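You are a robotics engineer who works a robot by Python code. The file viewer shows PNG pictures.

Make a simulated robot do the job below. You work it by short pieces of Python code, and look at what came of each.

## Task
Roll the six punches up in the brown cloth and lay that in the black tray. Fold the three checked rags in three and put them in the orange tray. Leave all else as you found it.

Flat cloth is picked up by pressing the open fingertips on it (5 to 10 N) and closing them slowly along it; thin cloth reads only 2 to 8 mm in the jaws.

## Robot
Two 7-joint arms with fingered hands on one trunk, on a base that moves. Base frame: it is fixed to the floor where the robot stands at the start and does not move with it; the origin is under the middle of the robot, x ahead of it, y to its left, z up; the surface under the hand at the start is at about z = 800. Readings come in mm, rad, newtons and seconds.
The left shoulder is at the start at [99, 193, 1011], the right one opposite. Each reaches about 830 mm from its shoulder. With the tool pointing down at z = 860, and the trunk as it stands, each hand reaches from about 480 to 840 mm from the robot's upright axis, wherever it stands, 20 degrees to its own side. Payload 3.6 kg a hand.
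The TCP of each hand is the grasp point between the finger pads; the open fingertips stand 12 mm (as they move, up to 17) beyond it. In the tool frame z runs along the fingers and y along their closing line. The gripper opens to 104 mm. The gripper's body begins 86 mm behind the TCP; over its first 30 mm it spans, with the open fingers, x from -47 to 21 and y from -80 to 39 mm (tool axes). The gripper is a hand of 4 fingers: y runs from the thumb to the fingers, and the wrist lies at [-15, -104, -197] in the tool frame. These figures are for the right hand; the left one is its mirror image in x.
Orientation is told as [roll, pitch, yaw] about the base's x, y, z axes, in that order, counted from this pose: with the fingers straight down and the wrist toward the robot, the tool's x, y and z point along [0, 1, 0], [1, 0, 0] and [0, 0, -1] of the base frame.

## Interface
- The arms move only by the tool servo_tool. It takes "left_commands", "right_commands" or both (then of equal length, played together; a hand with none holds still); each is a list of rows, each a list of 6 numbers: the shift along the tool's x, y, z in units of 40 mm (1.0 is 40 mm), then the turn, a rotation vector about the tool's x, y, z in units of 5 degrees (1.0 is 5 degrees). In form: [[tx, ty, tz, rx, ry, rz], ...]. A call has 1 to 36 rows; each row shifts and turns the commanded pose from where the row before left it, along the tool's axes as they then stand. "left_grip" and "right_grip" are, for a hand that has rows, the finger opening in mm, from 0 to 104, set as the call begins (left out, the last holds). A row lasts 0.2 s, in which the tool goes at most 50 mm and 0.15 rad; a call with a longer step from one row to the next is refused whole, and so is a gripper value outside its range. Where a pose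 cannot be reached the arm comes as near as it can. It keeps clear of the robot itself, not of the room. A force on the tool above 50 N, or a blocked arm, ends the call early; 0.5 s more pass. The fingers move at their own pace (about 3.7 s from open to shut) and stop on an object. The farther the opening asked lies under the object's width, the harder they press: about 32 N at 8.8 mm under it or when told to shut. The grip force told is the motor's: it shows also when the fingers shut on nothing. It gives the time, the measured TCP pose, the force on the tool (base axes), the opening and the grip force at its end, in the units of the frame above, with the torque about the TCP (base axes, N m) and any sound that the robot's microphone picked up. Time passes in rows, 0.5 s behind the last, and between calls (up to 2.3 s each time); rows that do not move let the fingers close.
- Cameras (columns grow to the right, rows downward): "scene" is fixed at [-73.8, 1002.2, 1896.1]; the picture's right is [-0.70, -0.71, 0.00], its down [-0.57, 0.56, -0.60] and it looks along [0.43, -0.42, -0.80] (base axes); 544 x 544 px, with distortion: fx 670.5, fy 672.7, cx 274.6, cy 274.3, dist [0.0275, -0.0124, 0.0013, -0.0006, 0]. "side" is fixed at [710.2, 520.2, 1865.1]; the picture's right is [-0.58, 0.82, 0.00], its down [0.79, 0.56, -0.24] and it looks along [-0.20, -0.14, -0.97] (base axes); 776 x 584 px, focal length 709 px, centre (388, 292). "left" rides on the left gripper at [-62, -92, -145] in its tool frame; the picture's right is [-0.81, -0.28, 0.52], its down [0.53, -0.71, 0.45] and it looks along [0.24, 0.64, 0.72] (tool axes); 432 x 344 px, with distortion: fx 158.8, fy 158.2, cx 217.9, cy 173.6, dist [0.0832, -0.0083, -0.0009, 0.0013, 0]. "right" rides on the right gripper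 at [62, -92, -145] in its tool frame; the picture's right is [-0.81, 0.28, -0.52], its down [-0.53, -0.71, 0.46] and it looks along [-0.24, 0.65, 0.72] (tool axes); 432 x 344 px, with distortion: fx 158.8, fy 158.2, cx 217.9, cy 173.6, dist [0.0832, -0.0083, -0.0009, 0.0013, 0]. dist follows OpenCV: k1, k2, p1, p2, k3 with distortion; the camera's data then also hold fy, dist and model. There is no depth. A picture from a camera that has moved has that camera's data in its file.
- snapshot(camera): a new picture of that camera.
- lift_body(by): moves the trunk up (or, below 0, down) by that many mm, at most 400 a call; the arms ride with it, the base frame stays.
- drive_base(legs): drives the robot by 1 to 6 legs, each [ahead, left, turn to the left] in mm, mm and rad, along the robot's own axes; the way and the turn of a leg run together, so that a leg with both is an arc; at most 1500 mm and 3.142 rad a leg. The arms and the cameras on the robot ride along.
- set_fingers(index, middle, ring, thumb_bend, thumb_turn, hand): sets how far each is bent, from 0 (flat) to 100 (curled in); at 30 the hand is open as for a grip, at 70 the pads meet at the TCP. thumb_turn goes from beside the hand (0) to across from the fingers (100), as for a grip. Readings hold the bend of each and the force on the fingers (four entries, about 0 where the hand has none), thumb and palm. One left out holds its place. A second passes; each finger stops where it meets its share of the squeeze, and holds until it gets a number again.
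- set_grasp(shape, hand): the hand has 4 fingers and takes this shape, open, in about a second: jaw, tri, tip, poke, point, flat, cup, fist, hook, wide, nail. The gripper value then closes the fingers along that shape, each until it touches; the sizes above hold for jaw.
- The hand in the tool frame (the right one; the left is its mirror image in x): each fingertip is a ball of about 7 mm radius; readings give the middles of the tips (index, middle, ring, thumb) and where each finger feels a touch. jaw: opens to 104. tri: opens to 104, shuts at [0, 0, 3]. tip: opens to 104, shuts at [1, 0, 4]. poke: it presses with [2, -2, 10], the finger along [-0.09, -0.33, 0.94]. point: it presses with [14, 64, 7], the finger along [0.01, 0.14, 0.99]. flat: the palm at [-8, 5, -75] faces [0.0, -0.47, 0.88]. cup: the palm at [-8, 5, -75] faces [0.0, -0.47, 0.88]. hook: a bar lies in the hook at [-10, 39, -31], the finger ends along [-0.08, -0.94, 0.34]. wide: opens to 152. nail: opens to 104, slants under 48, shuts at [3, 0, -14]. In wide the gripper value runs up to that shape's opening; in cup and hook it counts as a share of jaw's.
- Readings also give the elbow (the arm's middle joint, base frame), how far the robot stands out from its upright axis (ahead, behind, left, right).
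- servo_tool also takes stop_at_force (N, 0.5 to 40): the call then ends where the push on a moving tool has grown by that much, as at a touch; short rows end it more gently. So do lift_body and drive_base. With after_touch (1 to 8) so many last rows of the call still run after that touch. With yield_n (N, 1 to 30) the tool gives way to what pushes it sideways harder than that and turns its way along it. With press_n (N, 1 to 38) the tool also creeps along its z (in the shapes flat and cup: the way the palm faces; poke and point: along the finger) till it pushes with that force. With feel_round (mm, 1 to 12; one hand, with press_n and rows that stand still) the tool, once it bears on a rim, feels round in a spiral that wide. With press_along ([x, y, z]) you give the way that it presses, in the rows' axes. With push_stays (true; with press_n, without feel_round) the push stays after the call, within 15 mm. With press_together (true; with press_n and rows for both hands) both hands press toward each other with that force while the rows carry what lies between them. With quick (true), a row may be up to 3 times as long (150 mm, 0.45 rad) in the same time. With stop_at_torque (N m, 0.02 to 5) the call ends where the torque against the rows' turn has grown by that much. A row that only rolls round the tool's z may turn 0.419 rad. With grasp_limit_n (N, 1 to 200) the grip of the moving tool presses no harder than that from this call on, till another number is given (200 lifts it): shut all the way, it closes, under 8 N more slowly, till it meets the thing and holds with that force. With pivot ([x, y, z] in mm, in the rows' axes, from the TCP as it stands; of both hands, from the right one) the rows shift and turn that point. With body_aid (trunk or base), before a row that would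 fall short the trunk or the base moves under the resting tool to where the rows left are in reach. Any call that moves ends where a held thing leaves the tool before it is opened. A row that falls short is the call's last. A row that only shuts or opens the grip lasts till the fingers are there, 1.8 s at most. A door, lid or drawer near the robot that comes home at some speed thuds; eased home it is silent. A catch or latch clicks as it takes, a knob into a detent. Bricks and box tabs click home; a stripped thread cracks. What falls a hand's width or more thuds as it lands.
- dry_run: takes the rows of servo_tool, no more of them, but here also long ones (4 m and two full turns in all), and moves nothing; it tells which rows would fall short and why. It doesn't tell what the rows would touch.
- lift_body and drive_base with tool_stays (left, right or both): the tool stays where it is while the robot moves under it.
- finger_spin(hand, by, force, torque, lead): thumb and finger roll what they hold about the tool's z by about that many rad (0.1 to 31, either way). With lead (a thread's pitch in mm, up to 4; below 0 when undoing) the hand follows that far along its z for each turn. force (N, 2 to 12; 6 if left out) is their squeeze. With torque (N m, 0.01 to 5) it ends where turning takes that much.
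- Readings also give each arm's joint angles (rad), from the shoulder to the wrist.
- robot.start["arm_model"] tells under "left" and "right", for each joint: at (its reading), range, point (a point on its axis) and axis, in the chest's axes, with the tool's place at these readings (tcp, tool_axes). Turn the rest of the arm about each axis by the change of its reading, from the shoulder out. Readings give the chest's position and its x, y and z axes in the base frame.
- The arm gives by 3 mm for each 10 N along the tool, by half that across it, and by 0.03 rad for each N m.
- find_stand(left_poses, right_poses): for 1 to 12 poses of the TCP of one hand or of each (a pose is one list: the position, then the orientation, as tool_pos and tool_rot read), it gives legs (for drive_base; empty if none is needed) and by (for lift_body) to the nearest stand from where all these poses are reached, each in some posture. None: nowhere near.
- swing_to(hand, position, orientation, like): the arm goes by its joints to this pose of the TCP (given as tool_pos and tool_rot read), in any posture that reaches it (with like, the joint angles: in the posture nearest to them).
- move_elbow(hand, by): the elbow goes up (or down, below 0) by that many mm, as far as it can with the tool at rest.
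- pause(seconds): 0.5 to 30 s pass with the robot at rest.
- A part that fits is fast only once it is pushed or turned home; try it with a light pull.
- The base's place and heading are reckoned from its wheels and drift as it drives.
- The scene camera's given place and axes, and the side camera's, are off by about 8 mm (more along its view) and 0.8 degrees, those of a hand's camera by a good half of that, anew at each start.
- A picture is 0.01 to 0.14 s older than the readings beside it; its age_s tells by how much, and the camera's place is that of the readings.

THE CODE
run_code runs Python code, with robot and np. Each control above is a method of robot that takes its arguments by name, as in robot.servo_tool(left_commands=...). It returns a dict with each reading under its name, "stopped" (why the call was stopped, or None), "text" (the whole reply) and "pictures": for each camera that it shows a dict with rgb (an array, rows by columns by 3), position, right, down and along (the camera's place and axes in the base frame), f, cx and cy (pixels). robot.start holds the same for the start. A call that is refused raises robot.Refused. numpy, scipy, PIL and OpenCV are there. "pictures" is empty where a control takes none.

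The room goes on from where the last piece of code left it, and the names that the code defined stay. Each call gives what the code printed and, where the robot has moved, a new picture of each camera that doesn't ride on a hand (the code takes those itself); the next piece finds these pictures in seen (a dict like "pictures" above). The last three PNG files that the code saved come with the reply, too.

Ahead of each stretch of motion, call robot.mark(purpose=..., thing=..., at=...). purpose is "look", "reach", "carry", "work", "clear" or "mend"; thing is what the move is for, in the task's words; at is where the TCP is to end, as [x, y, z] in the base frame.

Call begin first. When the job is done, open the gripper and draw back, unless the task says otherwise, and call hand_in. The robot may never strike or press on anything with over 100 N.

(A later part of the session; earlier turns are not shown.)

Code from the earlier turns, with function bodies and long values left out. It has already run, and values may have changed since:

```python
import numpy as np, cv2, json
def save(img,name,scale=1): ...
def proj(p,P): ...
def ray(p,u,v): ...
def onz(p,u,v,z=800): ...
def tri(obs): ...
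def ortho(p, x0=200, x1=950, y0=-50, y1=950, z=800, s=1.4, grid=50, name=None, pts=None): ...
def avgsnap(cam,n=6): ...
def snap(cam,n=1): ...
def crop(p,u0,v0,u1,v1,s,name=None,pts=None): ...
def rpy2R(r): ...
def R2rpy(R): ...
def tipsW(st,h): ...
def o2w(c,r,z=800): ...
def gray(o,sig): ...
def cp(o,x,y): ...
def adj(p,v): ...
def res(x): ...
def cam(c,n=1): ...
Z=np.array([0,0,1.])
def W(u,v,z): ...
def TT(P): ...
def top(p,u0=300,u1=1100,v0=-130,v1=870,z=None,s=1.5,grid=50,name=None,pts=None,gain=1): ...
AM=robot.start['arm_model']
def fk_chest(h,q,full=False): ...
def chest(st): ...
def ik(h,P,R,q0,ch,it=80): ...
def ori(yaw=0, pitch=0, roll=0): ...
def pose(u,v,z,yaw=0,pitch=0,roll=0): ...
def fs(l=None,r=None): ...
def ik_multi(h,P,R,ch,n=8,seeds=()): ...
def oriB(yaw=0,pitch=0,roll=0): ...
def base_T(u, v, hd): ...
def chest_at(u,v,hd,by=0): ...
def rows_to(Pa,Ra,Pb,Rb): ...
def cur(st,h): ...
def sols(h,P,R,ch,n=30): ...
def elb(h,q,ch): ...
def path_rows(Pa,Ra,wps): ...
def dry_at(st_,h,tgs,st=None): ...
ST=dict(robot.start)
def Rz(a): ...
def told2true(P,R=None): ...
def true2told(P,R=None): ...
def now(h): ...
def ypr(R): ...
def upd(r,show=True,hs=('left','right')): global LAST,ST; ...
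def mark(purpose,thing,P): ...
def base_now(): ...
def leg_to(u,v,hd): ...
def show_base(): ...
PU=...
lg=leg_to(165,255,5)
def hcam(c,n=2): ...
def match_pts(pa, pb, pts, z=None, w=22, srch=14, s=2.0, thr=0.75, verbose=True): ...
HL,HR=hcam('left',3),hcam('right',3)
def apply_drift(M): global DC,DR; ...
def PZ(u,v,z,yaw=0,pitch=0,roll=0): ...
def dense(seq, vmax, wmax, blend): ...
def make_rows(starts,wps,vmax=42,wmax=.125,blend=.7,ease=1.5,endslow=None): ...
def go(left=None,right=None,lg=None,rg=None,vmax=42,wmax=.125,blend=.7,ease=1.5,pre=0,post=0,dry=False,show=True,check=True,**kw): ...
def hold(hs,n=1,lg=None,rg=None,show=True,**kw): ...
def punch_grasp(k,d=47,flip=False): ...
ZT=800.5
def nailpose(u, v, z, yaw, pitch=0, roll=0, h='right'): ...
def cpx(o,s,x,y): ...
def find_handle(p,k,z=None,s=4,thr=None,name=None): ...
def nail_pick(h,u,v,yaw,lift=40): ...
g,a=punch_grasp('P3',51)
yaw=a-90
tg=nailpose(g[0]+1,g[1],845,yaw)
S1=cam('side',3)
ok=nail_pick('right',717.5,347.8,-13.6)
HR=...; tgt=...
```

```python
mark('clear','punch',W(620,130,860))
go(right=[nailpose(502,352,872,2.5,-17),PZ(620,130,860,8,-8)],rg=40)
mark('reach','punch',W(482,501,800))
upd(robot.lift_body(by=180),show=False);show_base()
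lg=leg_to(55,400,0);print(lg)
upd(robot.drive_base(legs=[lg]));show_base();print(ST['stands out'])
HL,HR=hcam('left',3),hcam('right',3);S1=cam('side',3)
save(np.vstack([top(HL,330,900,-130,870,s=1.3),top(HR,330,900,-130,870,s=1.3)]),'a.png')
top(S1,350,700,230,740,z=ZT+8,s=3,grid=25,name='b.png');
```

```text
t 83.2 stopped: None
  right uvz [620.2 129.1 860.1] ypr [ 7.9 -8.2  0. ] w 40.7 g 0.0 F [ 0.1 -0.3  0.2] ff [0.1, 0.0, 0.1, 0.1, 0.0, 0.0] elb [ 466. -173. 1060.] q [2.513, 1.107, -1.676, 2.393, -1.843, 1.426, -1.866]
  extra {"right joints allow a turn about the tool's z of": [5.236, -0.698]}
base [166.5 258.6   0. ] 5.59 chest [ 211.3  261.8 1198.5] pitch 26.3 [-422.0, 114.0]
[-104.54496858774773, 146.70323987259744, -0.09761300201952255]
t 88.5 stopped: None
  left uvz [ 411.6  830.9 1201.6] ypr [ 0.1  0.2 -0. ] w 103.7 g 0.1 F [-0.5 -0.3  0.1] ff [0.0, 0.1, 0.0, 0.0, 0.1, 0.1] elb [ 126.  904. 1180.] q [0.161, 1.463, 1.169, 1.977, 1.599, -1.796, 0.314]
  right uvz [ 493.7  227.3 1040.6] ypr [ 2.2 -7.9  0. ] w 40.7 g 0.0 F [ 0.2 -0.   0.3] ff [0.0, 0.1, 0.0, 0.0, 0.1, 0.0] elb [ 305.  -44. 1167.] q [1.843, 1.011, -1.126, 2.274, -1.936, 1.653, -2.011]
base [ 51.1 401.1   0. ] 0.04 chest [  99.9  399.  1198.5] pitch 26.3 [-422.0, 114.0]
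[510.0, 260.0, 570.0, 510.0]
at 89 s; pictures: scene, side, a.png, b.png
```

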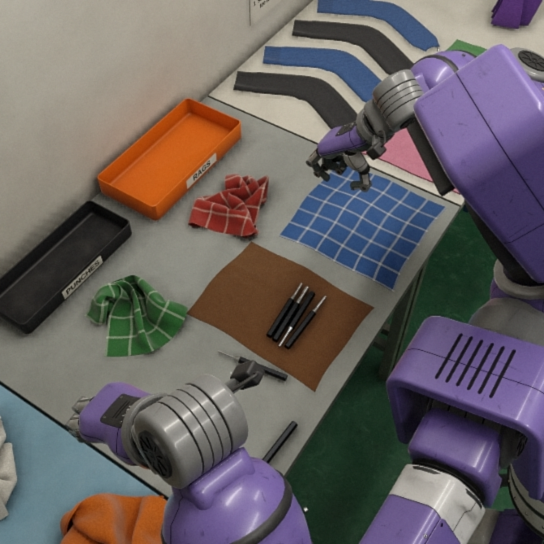

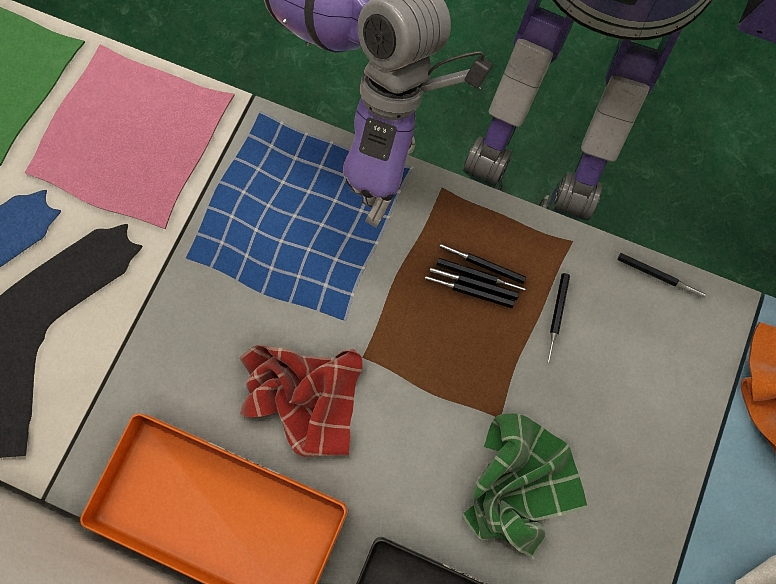

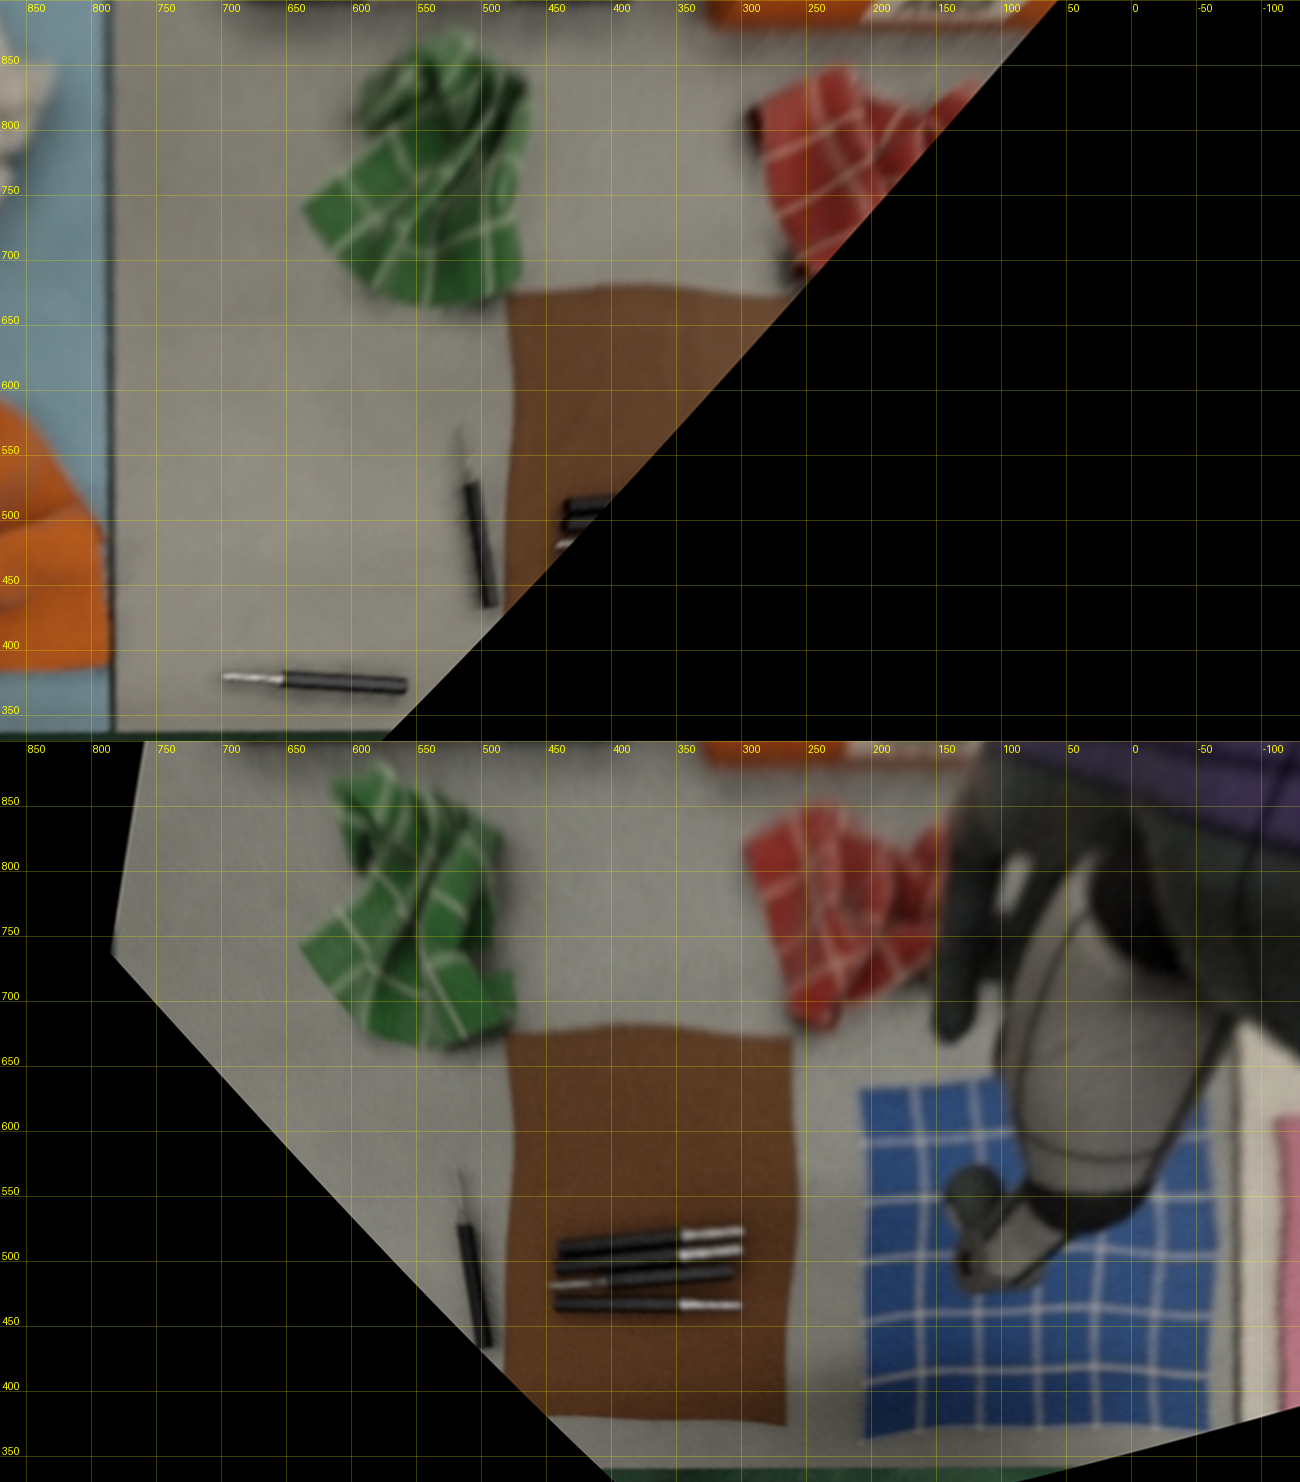

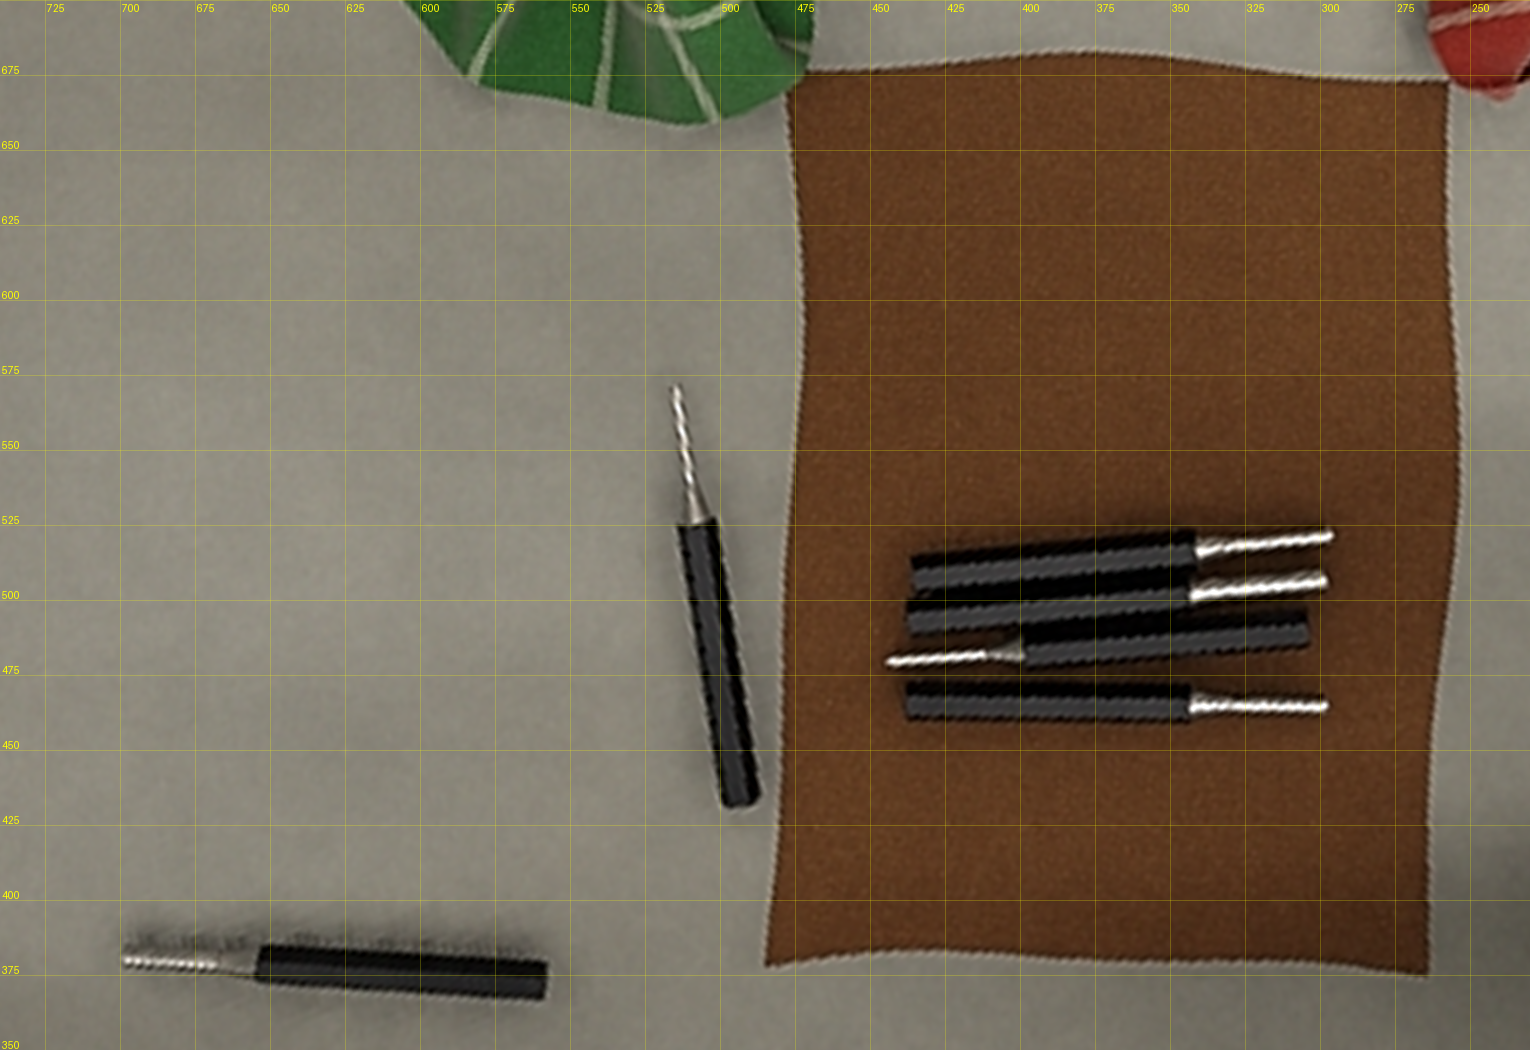

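```python
LM=[(631,210),(673,257),(597,162),(549,158),(503,162),(456,162),(414,162),(414,72),(459,72),(414,-18),(375,264),(741,636),(341,781),(376,655),(373,558),(432,493)]
print('L');ML=match_pts(HL,S1,LM,thr=.85);print('R');MR=match_pts(HR,S1,LM,thr=.85)
```

```text
L
(631, 210) 0.0 14.2 14.2
(673, 257) 0.33 -7.7 -10.8
(597, 162) 0.0 14.2 14.2
(549, 158) 0.0 14.2 14.2
(503, 162) 0.0 14.2 14.2
(456, 162) 0.0 14.2 14.2
(414, 162) 0.0 14.2 14.2
(414, 72) 0.0 14.2 14.2
(459, 72) 0.0 14.2 14.2
(414, -18) 0.0 14.2 14.2
(375, 264) 0.0 14.2 14.2
(741, 636) 0.97 -0.3 2.3
(341, 781) 0.96 -3.2 1.4
(376, 655) 0.77 0.6 -5.2
(373, 558) 0.63 1.7 12.7
(432, 493) 0.75 9.8 2.3
R
(631, 210) 0.97 0.8 1.7
(673, 257) 0.85 2.3 1.9
(597, 162) 0.85 0.9 2.2
(549, 158) 0.71 0.7 2.9
(503, 162) 0.9 0.7 1.8
(456, 162) 0.53 0.9 -14.2
(414, 162) -0.04 14.2 -14.2
(414, 72) 0.91 0.6 1.2
(459, 72) 0.83 0.3 1.2
(414, -18) 0.9 0.7 0.7
(375, 264) 0.99 0.4 1.8
(741, 636) 0.98 0.7 3.2
(341, 781) 0.0 14.2 14.2
(376, 655) 0.0 14.2 14.2
(373, 558) 0.0 14.2 14.2
(432, 493) 0.19 14.2 1.3
at 89 s; pictures: none, as the robot has not moved
```

```python
apply_drift(np.vstack([ML,MR]))
def nl(u,v,z,yaw,pitch=0,roll=0): return nailpose(u,v,z,yaw,pitch,roll,'left')
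PU['P1']=((373,558),(379.5,699));PU['P2']=((432,493),(571,515))
g1,a1=punch_grasp('P1',51);g2,a2=punch_grasp('P2',51);print(g1,a1,g2,a2)
p1=[nl(g1[0]+10,g1[1]+20,900,a1-90),nl(g1[0],g1[1],845,a1-90)]
bad=go(left=p1+[nl(g1[0],g1[1],806,a1-90),nl(g1[0],g1[1],860,a1-90)],dry=True)
x=robot.dry_run(left_commands=path_rows(*now('left'),p1+[nl(g1[0],g1[1],806,a1-90),nl(g1[0],g1[1],860,a1-90),nl(497,355,866,3,-18),nl(497,355,826,3,-18),nl(497,355,866,3,-18),nl(g2[0],g2[1],860,a2-90),nl(g2[0],g2[1],806,a2-90),nl(g2[0],g2[1],860,a2-90),nl(512,355,866,3,-18)]))
print(x['text'][:600])
```

```text
fit [-0.0469 -1.7656 -0.0032] res [ 0.6 -0.2 -1.8  0.2  0.3 -0.4  0.1  0.1 -0.3 -0.2 -0.5 -0.7  0.1  0.5
  1.6  0.7 -0.3]
[375.34856963 608.94589503] 87.36057386209275 [482.37296945 500.9727002 ] 8.993792398755565
15 rows {'left hand would fall short': 'row 6, 7, 8, 9, 10, 11, 12, 13 (row 6: joint 4 at its end (1 is at the shoulder); short by 18.0 mm and 0.0 rad; the last pose is in reach with the trunk moved by 50.0 mm; with body_aid the robot looks for a place from which the rows are in reach)'}
left hand would fall short: row 1, 2, 3, 4, 5, 6, 7 (row 1: joint 4 at its end (1 is at the shoulder); short by 186.0 mm and 0.017 rad; another posture of the arm reaches the last pose; with body_aid the robot looks for a place from which the rows are in reach)
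left fingertips at the last pose, as now bent (base frame): [[478.0, 466.0, 831.0], [474.0, 483.0, 830.0], [472.0, 500.0, 834.0], [369.0, 444.0, 868.0]]
at 89 s; pictures: scene, side
```

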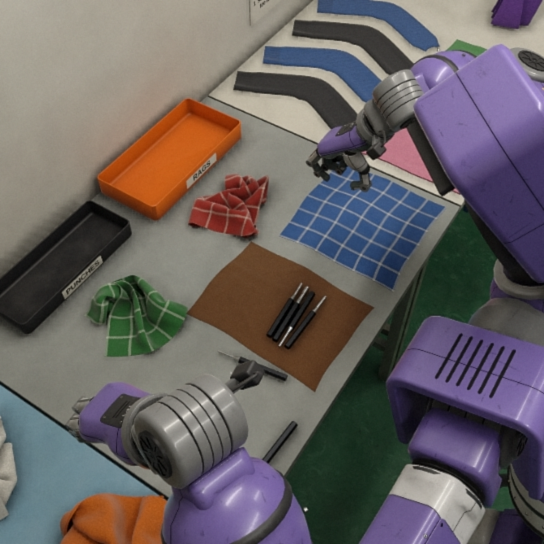

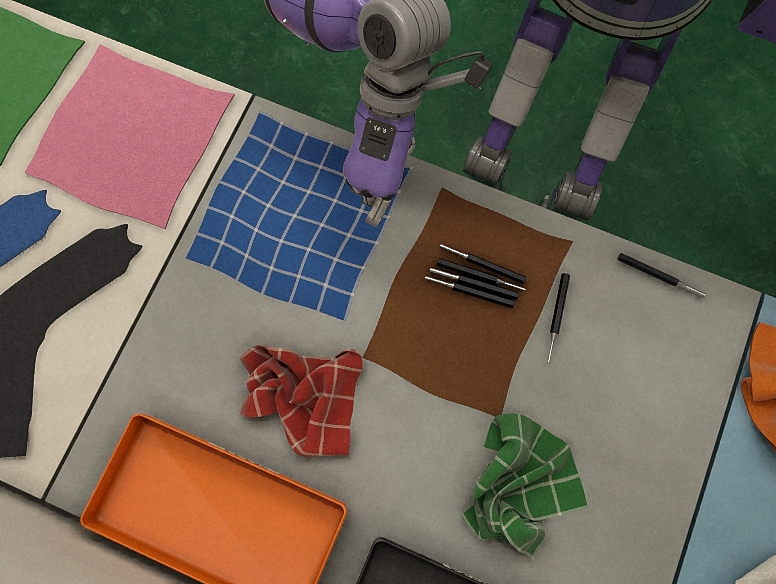

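```python
def chest_now():
    c,R=chest(ST);return told2true(c,R)
def sw(h,pose_):
    c,R=chest_now();S=c+R@np.array(AM[h]['point'][1]);P,Rt=pose_
    w=P+Rt@np.array([15 if h=='left' else -15,-104,-197]);return np.linalg.norm(w-S)
q=np.array(AM['left']['at']);q[3]=2.513;pts=fk_chest('left',q,True)[2];print('min',np.linalg.norm(pts[5]-pts[1]));q[3]=.035;pts=fk_chest('left',q,True)[2];print('max',np.linalg.norm(pts[5]-pts[1]))
for z in(806,820,845,860): print(z,sw('left',nl(g1[0],g1[1],z,a1-90)),sw('left',nl(g1[0],g1[1],z,a1-90,-10)))
p1=[nl(440,740,950,a1-90,-8),nl(g1[0]+20,g1[1]+15,860,a1-90,-8),nl(g1[0],g1[1],825,a1-90)]
go(left=p1+[nl(g1[0],g1[1],806,a1-90),nl(g1[0],g1[1],830,a1-90),nl(g1[0]+20,g1[1]-20,855,a1-90,-5),nl(497,355,866,3,-18)],dry=True)
```

```text
min 241.98547792552435
max 600.9670968053222
806 256.2698618912269 266.52898290523234
820 245.45571485249337 256.97939493311327
845 227.01254800946253 241.0105953768913
860 216.5788779030599 232.195447160715
21 rows {'left hand would fall short': 'row 14, 19, 20, 21 (row 14: joint 4 at its end (1 is at the shoulder); short by 21.0 mm and 0.035 rad; another posture of the arm reaches the last pose; with body_aid the robot looks for a place from which the rows are in reach)'}
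at 89 s; pictures: scene, side
```

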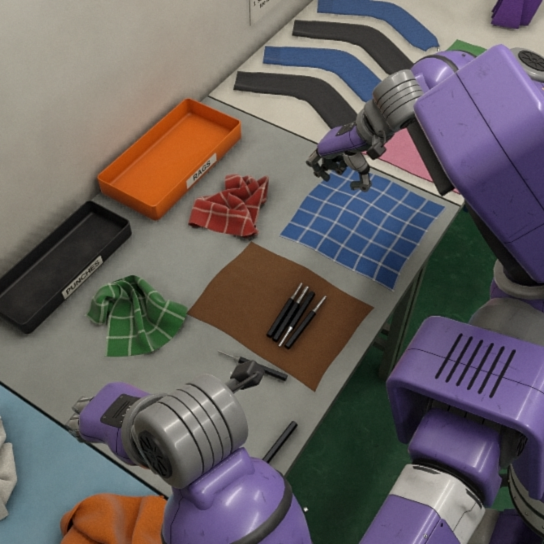

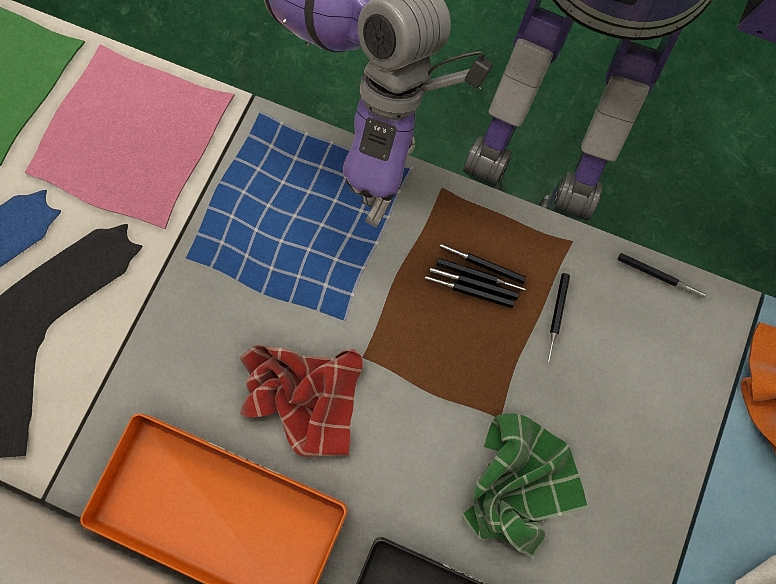

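```python
ch=chest_now()
def list_sols(h,pose_,n=40):
    o=ik_multi(h,*pose_,chest_now(),n,[ST[h+'_joint angles']])
    o=sorted(o,key=lambda q:(q[5]>0,q[0]))
    for q in o: print(q.round(2),elb(h,q,chest_now()).round())
list_sols('left',nl(g1[0]+25,g1[1]+15,850,a1-90,-8),25);print()
list_sols('left',nl(497,355,850,3,-18),20)
x=robot.dry_run(left_commands=path_rows(*now('left'),[nl(470,760,950,0,-8),nl(420,640,850,0,-8),nl(g1[0],g1[1],815,a1-90),nl(g1[0]+40,g1[1]-20,845,a1-90,-5),nl(497,355,866,3,-18)]));print(x['text'][:300])
```

```text
[-1.11  1.84  0.9   2.46  0.47 -1.06  1.48] [ 224.  886. 1172.]
[-1.1   1.84  0.89  2.46  0.47 -1.06  1.48] [ 225.  886. 1173.]
[-1.09  1.84  0.88  2.46  0.47 -1.05  1.48] [ 225.  885. 1173.]
[-0.84  1.93  0.6   2.46  0.44 -1.    1.61] [ 245.  878. 1199.]
[-0.67  2.06  0.37  2.46  0.37 -0.94  1.79] [ 272.  861. 1232.]
[-0.55  2.33  0.14  2.46  0.22 -0.85  2.15] [ 319.  814. 1281.]
[-0.53  2.53  0.03  2.46  0.08 -0.82  2.44] [ 349.  769. 1306.]
[ 0.23  0.34  0.09  2.46  0.33 -1.7   0.18] [ 81. 698. 897.]
[ 0.39  1.11 -0.41  2.46  0.52 -1.34  0.93] [ 136.  865. 1039.]
[ 0.4   1.12 -0.42  2.46  0.52 -1.34  0.94] [ 137.  866. 1041.]
[ 0.41 -0.36  0.43  2.46 -0.03 -1.83 -0.6 ] [131. 493. 892.]
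[ 0.41 -0.36  0.44  2.46 -0.04 -1.83 -0.6 ] [131. 492. 892.]
[ 0.42  1.13 -0.44  2.46  0.52 -1.33  0.95] [ 139.  868. 1045.]
[ 0.87  1.32 -0.98  2.46  0.52 -1.2   1.18] [ 175.  887. 1102.]
[-0.91  1.9   0.67  2.46 -2.69  1.02 -1.57] [ 238.  881. 1191.]
[ 0.23  0.33  0.09  2.46 -2.81  1.71 -2.97] [ 81. 696. 897.]
[ 0.48  1.18 -0.52  2.46 -2.62  1.3  -2.14] [ 147.  874. 1058.]
[ 1.36  1.36 -1.51  2.46 -2.64  1.14 -1.84] [ 195.  890. 1132.]

[ 0.72 -0.36 -0.42  1.78 -0.39 -1.86  0.37] [219. 470. 919.]
[ 0.8  -0.22 -0.54  1.78 -0.21 -1.91  0.54] [243. 509. 914.]
[ 1.22  0.19 -1.08  1.78  0.48 -1.82  1.19] [344. 625. 975.]
[ 2.21  0.11 -2.22  1.78  1.24 -0.99  1.88] [ 429.  602. 1228.]
[ 0.72 -0.37 -0.41  1.78  2.74  1.85 -2.79] [217. 467. 919.]
[ 0.72 -0.37 -0.41  1.78  2.74  1.85 -2.79] [217. 467. 919.]
[ 0.72 -0.37 -0.42  1.78  2.75  1.85 -2.78] [218. 468. 919.]
every row is in reach
left fingertips at the last pose, as now bent (base frame): [[463.0, 463.0, 831.0], [460.0, 479.0, 830.0], [457.0, 496.0, 834.0], [354.0, 441.0, 868.0]]
at 89 s; pictures: scene, side
```

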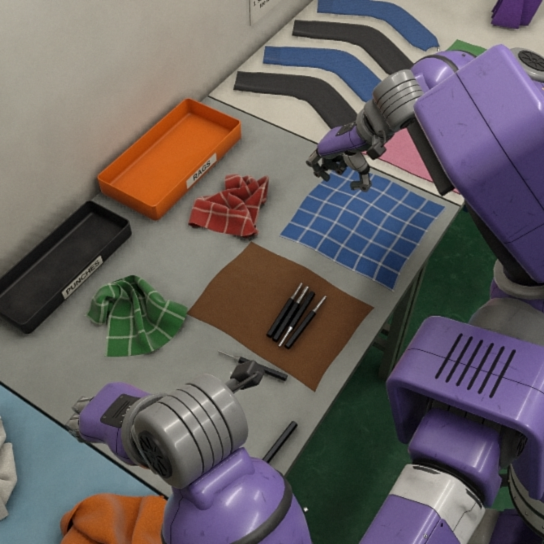

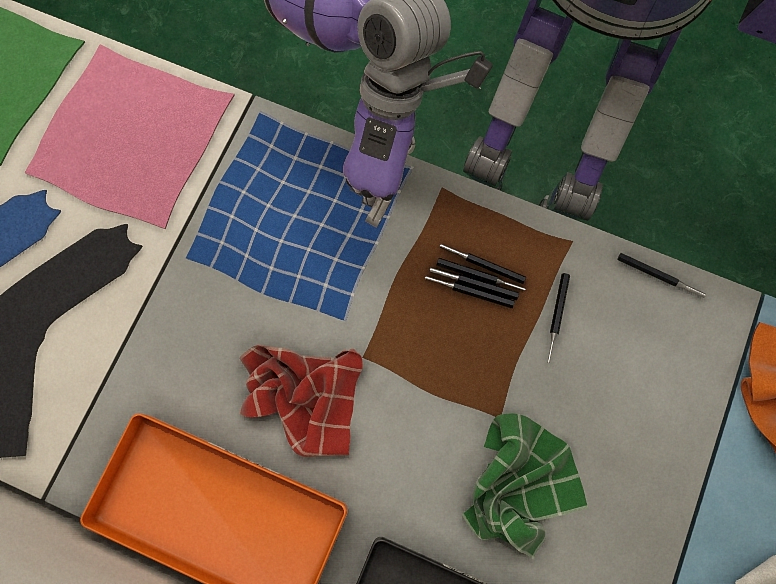

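```python
tg=nl(g1[0]+6,g1[1]+3,828,a1-90,-3)
mark('reach','punch',tg[0])
upd(robot.set_grasp(shape='nail',hand='left'),show=False)
go(left=[nl(470,760,950,0,-8),nl(420,640,862,-1,-8),tg],lg=25,vmax=36)
print(ST['left_fingertips'])
HL=hcam('left',3)
save(np.hstack([top(HL,300,480,520,720,z=ZT+6,s=4,grid=25,pts=PU['P1']),top(HL,400,580,400,600,z=ZT+6,s=4,grid=25,pts=PU['P2'])]),'a.png')
```

```text
t 93.1 stopped: None
  left uvz [381.4 613.7 814. ] ypr [-2.8 -3.   0.1] w 24.4 g 0.1 F [-0.1 -0.2  0.1] ff [0.1, 0.1, 0.0, 0.1, 0.1, 0.1] elb [ 269.  866. 1188.] q [-0.96, 2.019, 0.503, 2.496, 0.103, -1.089, 1.878]
  extra {"left joints allow a turn about the tool's z of": [5.76, -1.222]}
[[-2.2, 20.3, -13.7], [8.8, -3.4, -46.9], [24.5, -7.0, -55.2], [-1.8, -19.5, -15.2]]
at 93 s; pictures: scene, side, a.png
```

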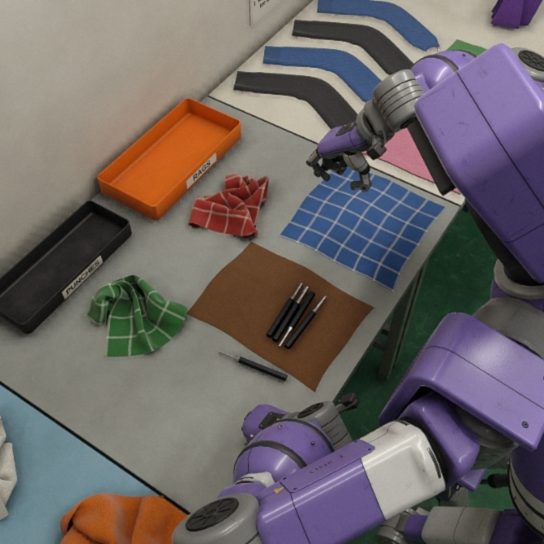

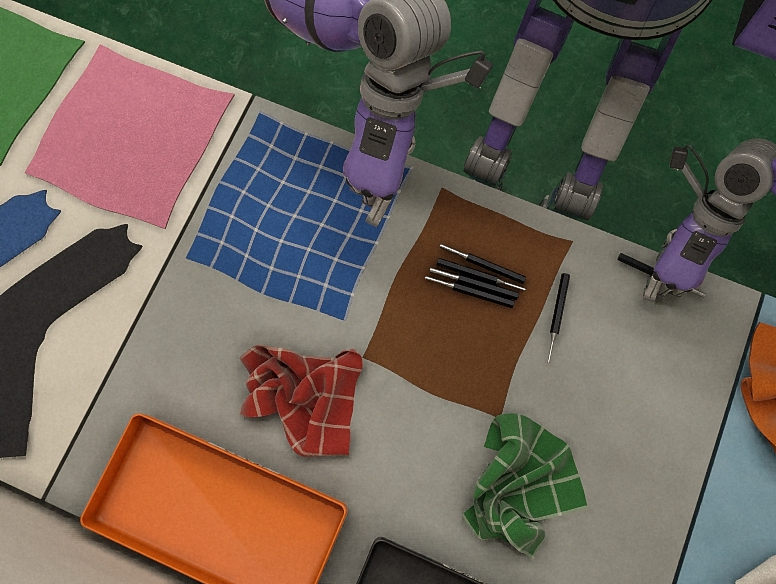

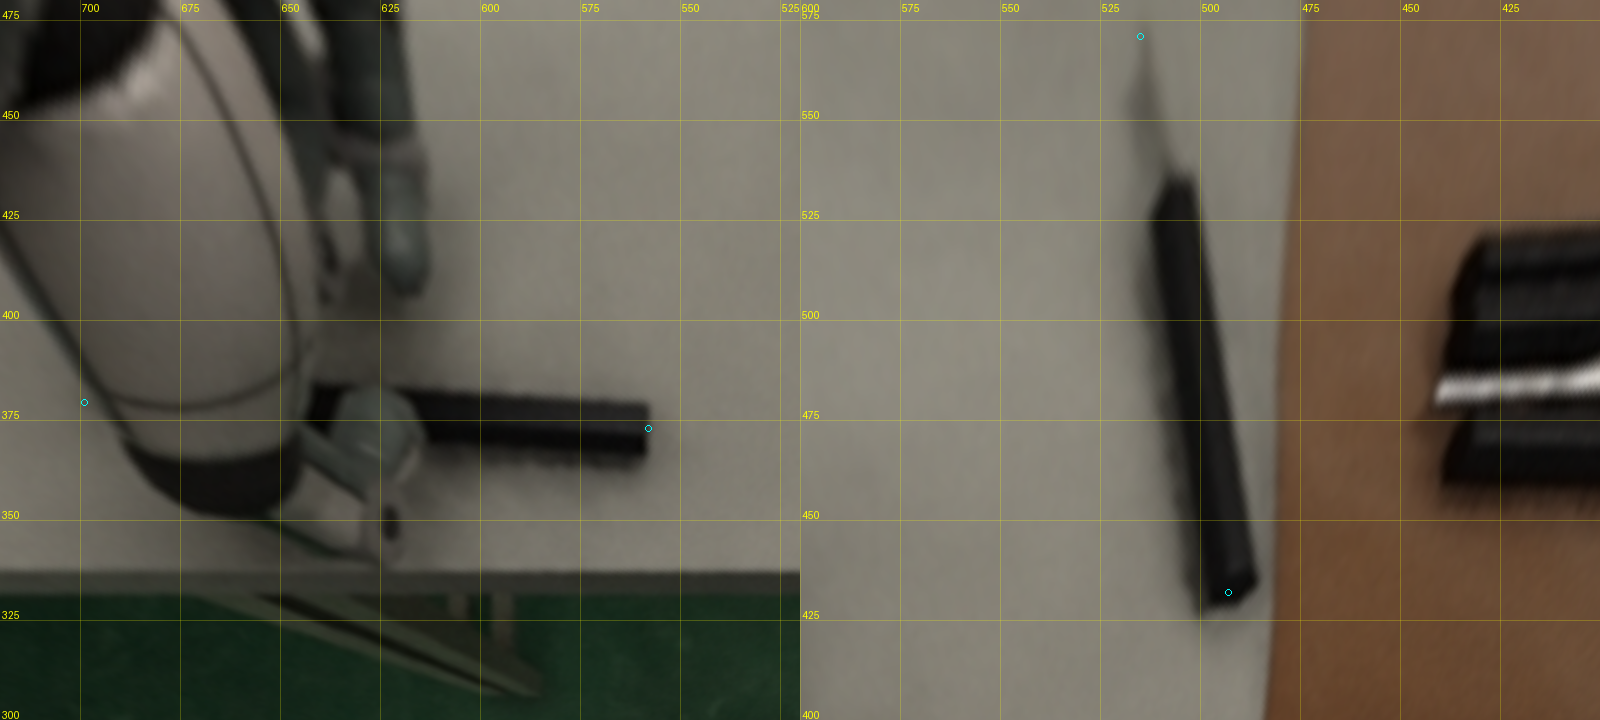

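```python
seq=[nl(g1[0],g1[1],806,a1-90),nl(g1[0],g1[1],821,a1-90),nl(g1[0]+35,g1[1]-15,848,a1-90,-5),nl(490,370,862,3,-18),nl(497,355,826,3,-18)]
go(left=seq,dry=True)
seq2=seq+[nl(497,355,866,3,-18),nl(g2[0],g2[1],860,a2-90),nl(g2[0],g2[1],806,a2-90),nl(g2[0],g2[1],860,a2-90),nl(512,355,866,3,-18)]
x=robot.dry_run(left_commands=path_rows(*now('left'),seq2));print(x['text'][:300])
```

```text
11 rows {'left hand would fall short': 'row 8, 9, 10, 11 (row 8: joint 1, 2 at its end (1 is at the shoulder); short by 38.0 mm and 0.035 rad; another posture of the arm reaches the last pose; with body_aid the robot looks for a place from which the rows are in reach)'}
left hand would fall short: row 4, 5, 6, 7, 10 (row 4: joint 1, 2 at its end (1 is at the shoulder); short by 85.0 mm and 0.087 rad; another posture of the arm reaches the last pose; with body_aid the robot looks for a place from which the rows are in reach)
left fingertips at the last pose, as now
at 93 s; pictures: scene, side
```

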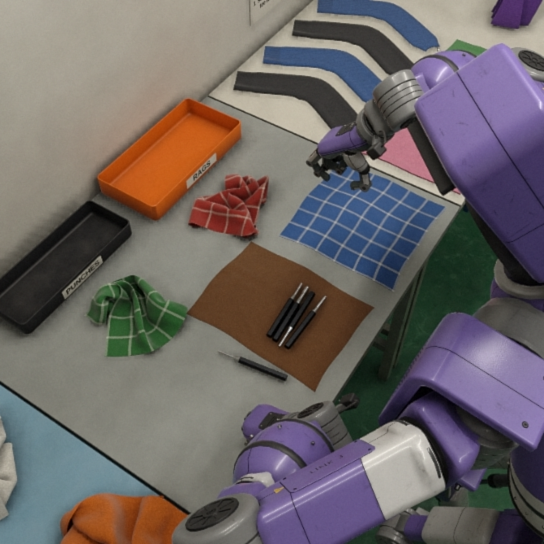

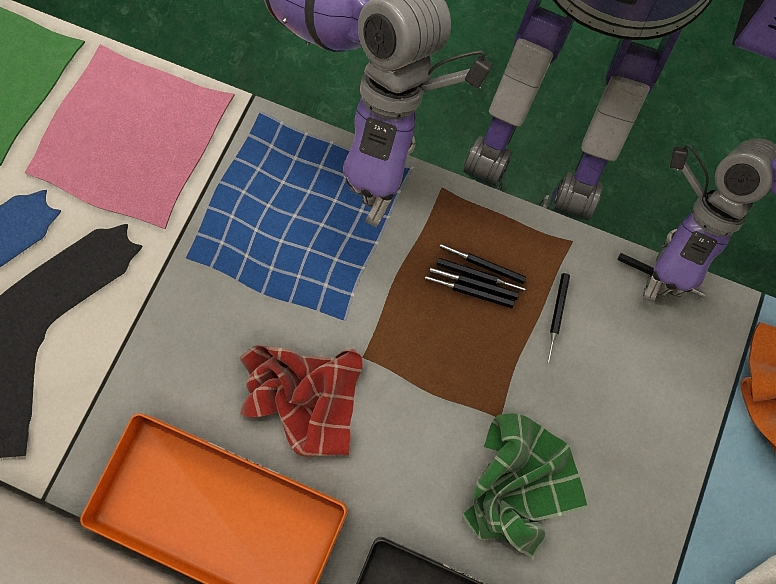

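```python
def joint_path(h,qa,qb,n=11):
    c,R=chest_now()
    for t in np.linspace(0,1,n):
        q=np.array(qa)*(1-t)+np.array(qb)*t;P,Rt,pts,_=fk_chest(h,q,True);print(round(t,2),TT(c+R@P).round(),ypr(R@Rt).round(),TT(c+R@pts[3]).round())
tg=nl(g1[0]+6,g1[1]+3,828,a1-90,-3)
qb,ep,er=ik('left',*tg,[0.4,1.12,-.42,2.46,.52,-1.34,.94],chest_now());print(qb.round(2),ep,er)
joint_path('left',ST['left_joint angles'],qb)
```

```text
[ 0.26  1.11 -0.48  2.48  0.26 -1.23  1.03] 3.116871049074989 0.0032518050657247034
0.0 [381. 613. 814.] [-3. -3. -0.] [ 269.  866. 1188.]
0.1 [386. 653. 821.] [-0. -2.  4.] [ 242.  879. 1197.]
0.2 [387. 685. 828.] [ 3. -1.  8.] [ 213.  889. 1200.]
0.3 [383. 709. 831.] [ 5. -1. 10.] [ 185.  897. 1195.]
0.4 [377. 723. 831.] [ 7. -1. 11.] [ 160.  902. 1185.]
0.5 [372. 727. 828.] [ 8. -2. 11.] [ 138.  903. 1168.]
0.6 [368. 721. 823.] [ 8. -2. 10.] [ 120.  901. 1146.]
0.7 [367. 706. 818.] [ 7. -3.  8.] [ 109.  896. 1121.]
0.8 [369. 683. 813.] [ 5. -4.  5.] [ 104.  888. 1093.]
0.9 [375. 652. 810.] [ 2. -4.  3.] [ 106.  878. 1064.]
1.0 [383. 615. 812.] [-3. -3. -0.] [ 115.  864. 1036.]
at 93 s; pictures: none, as the robot has not moved
```

```python
def swing(h,pose_,like):
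    P,R=true2told(*pose_)
    return upd(robot.swing_to(hand=h,position=[float(x) for x in P],orientation=[float(x) for x in R2rpy(R)],like=[float(x) for x in like]),hs=[h])
tg=nl(g1[0]+22,g1[1]+15,846,a1-90,-8)
qb,ep,er=ik('left',*tg,[0.45,1.12,-.45,2.44,.5,-1.34,.94],chest_now());print(qb.round(2),ep,er)
mark('reach','punch',tg[0])
swing('left',tg,qb)
go(left=[nl(g1[0],g1[1],822,a1-90)]+seq,dry=True)
x=robot.dry_run(left_commands=path_rows(*now('left'),seq2));print(x['text'][:300])
```

```text
[ 0.4   1.14 -0.45  2.46  0.5  -1.31  0.96] 0.002885502474148591 1.2599593578651713e-05
t 96.1 stopped: None
  left uvz [395.4 626.6 831.6] ypr [-2.3 -8.1 -0.1] w 24.4 g 0.1 F [-0.3 -0.1  0.2] ff [0.0, 0.1, 0.0, 0.1, 0.0, 0.0] elb [ 134.  866. 1041.] q [0.379, 1.117, -0.419, 2.461, 0.504, -1.326, 0.948]
12 rows ok
every row is in reach
left fingertips at the last pose, as now bent (base frame): [[446.0, 461.0, 859.0], [431.0, 468.0, 898.0], [427.0, 484.0, 907.0], [409.0, 451.0, 873.0]]
at 96 s; pictures: scene, side
```

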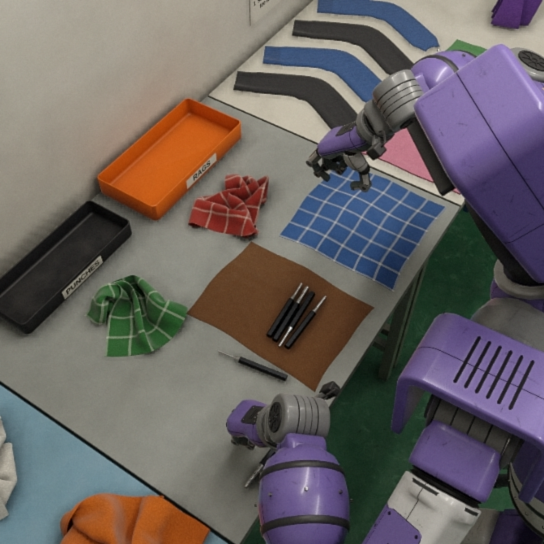

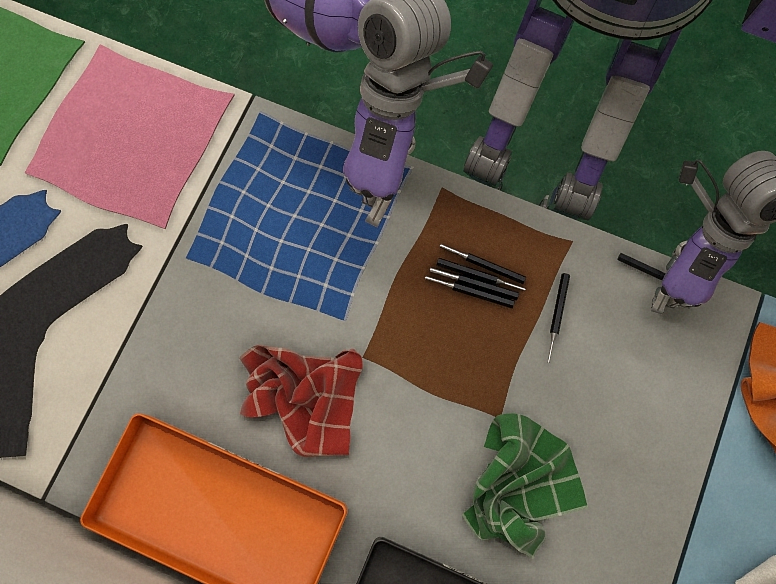

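```python
yaw=a1-90
mark('reach','punch',nl(g1[0],g1[1],808,yaw)[0])
go(left=[nl(g1[0]+1,g1[1]+1,825,yaw),nl(g1[0],g1[1],811.5,yaw)],vmax=15,show=False,blend=.4)
hold(['left'],5,press_n=3)
hold(['left'],4,grasp_limit_n=5,press_n=3,lg=0)
if ST['left_gripper_width']>5:
    P,R=now('left');tgt=nl(497,355,836,4,-14);mark('carry','punch',tgt[0])
    go(left=[(P+Z*14,R)],vmax=7,ease=0)
    if LAST['stopped'] is None:
        go(left=[nl(g1[0]+40,g1[1]-15,848,yaw,-4),nl(490,390,858,3,-13),nl(497,355,854,4,-14),tgt],vmax=26,wmax=.08,ease=3)
        HL=hcam('left',3);S1=cam('side',3);S2=cam('scene',3)
        save(np.hstack([top(S1,430,560,280,470,z=830,s=4,grid=25),top(HL,430,560,280,470,z=830,s=4,grid=25)]),'a.png')
        crop(S2,250,270,335,355,8,'b.png')
```

```text
t 98.7 stopped: None
  left uvz [376.1 611.8 793. ] ypr [-2.9 -0.   0. ] w 24.6 g 0.0 F [-0.5 -0.2  2.7] ff [1.4, 0.1, 0.0, 0.0, 1.1, 0.0] elb [  96.  859. 1029.] q [0.164, 1.075, -0.487, 2.463, 0.099, -1.152, 1.058]
  extra {'left_mean force': [-0.11, -0.27, 0.53], 'left_touch': [[-5.2, 15.4, -7.7], None, None, [-1.1, -18.3, -7.7]], 'right_mean force': [0.02, 0.06, 0.22], "left joints allow a turn about the tool's z of": [4.887, -1.396]}
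t 100.8 stopped: None
  left uvz [376.4 611.9 792.7] ypr [-2.9  0.1  0. ] w 10.3 g 5.2 F [0.7 0.4 3.3] ff [6.5, 0.0, 0.0, 0.0, 4.0, 0.0] elb [  96.  859. 1029.] q [0.162, 1.073, -0.487, 2.461, 0.099, -1.15, 1.058]
  extra {'left_mean force': [0.88, 0.07, 2.9], 'left_touch': [[-5.2, 9.4, -10.6], None, None, [-3.0, -7.6, -13.1]], 'right_mean force': [0.02, 0.05, 0.26], "left joints allow a turn about the tool's z of": [4.887, -1.396]}
t 101.6 stopped: None
  left uvz [375.8 611.9 805.1] ypr [-2.9 -0.   0. ] w 9.0 g 4.8 F [-0.3 -0.4 -1. ] ff [3.0, 0.1, 0.1, 0.1, 2.7, 0.0] elb [  99.  863. 1034.] q [0.169, 1.094, -0.468, 2.498, 0.131, -1.182, 1.061]
  extra {'left_touch': [[-1.9, 4.4, -9.6], None, None, [-0.5, -7.2, -9.8]], "left joints allow a turn about the tool's z of": [4.887, -1.396]}
t 105.3 stopped: None
  left uvz [494.  356.7 822.4] ypr [  3.7 -13.9   0.1] w 8.6 g 4.3 F [-0.1 -0.7 -0.7] ff [4.3, 0.0, 0.0, 0.1, 4.0, 0.1] elb [328. 623. 959.] q [1.148, 0.185, -1.072, 1.801, 0.333, -1.794, 1.178]
  extra {'left_touch': [[-0.6, 4.2, -9.7], None, None, [-1.2, -7.3, -9.1]], "left joints allow a turn about the tool's z of": [2.967, -0.349]}
at 105 s; pictures: scene, side, a.png, b.png
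```

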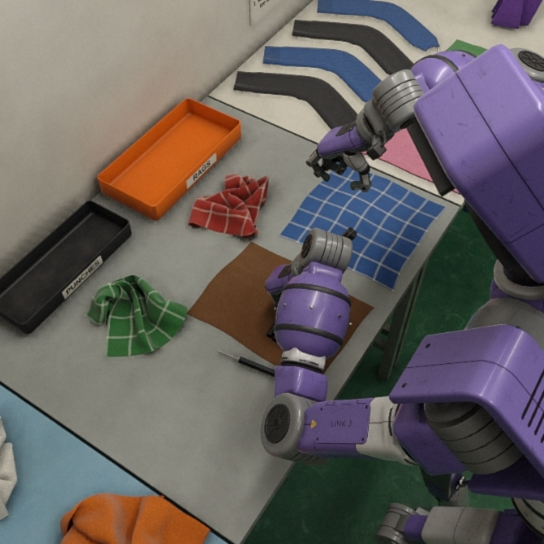

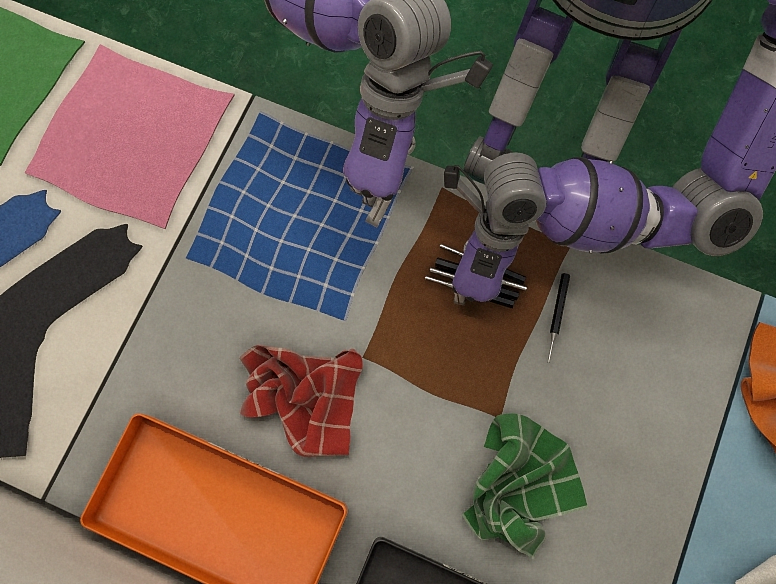

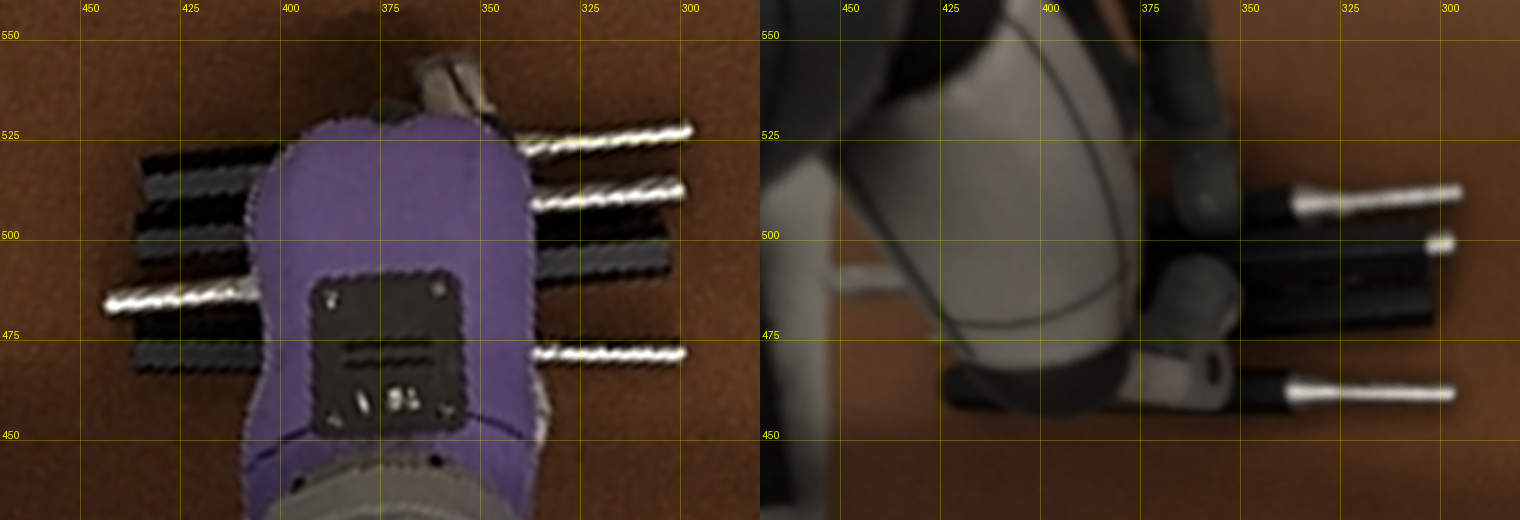

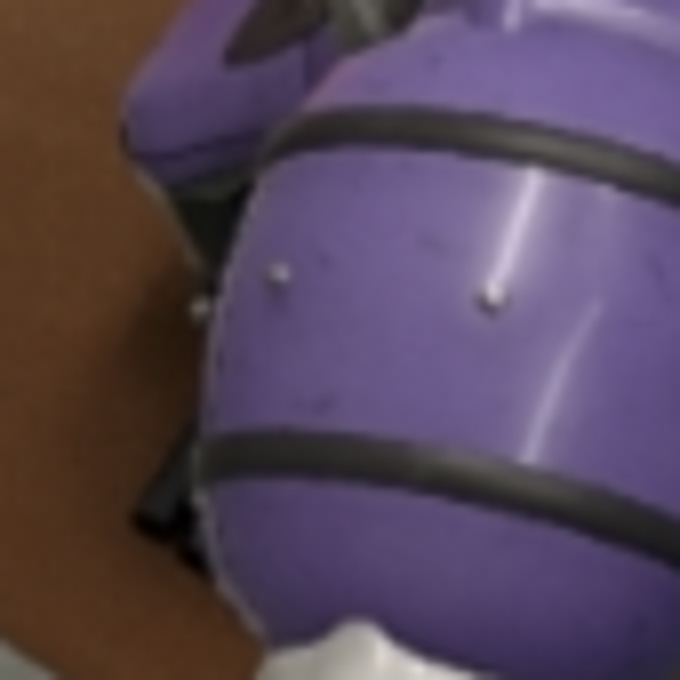

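```python
go(left=[nl(499.5,355,826.5,4,-14)],vmax=5,ease=0)
hold(['left'],1,lg=24,show=False)
yaw=a2-90;tg=nl(g2[0],g2[1],838,yaw)
mark('reach','punch',tg[0])
go(left=[nl(502,357,865,4,-14),nl(g2[0],g2[1]-15,865,yaw+6),tg],lg=25)
HL=hcam('left',3);S1=cam('side',3)
save(np.hstack([top(S1,430,580,280,470,z=815,s=4,grid=25),top(HL,430,580,280,560,z=ZT+6,s=4,grid=25,pts=PU['P2'])]),'a.png')
save(HL['rgb'],'b.png',2.5)
```

```text
t 106.1 stopped: None
  left uvz [496.2 357.9 812. ] ypr [  4.3 -13.9   0.1] w 8.6 g 5.1 F [-0.2 -0.4 -0.6] ff [4.4, 0.0, 0.0, 0.1, 3.9, 0.1] elb [325. 623. 956.] q [1.136, 0.187, -1.075, 1.777, 0.321, -1.766, 1.178]
  extra {'left_touch': [[-0.8, 5.1, -10.4], None, None, [-1.8, -6.9, -9.1]], "left joints allow a turn about the tool's z of": [2.793, -1.92]}
t 111.0 stopped: None
  left uvz [484.1 500.8 822.8] ypr [-80.8   0.3  -0.3] w 23.7 g 0.1 F [-0.4 -0.1  0.1] ff [0.0, 0.0, 0.0, 0.0, 0.0, 0.1] elb [ 277.  811. 1032.] q [1.18, 0.859, -1.026, 1.874, 1.41, -1.037, -0.646]
  extra {"left joints allow a turn about the tool's z of": [2.793, -2.094]}
at 111 s; pictures: scene, side, a.png, b.png
```

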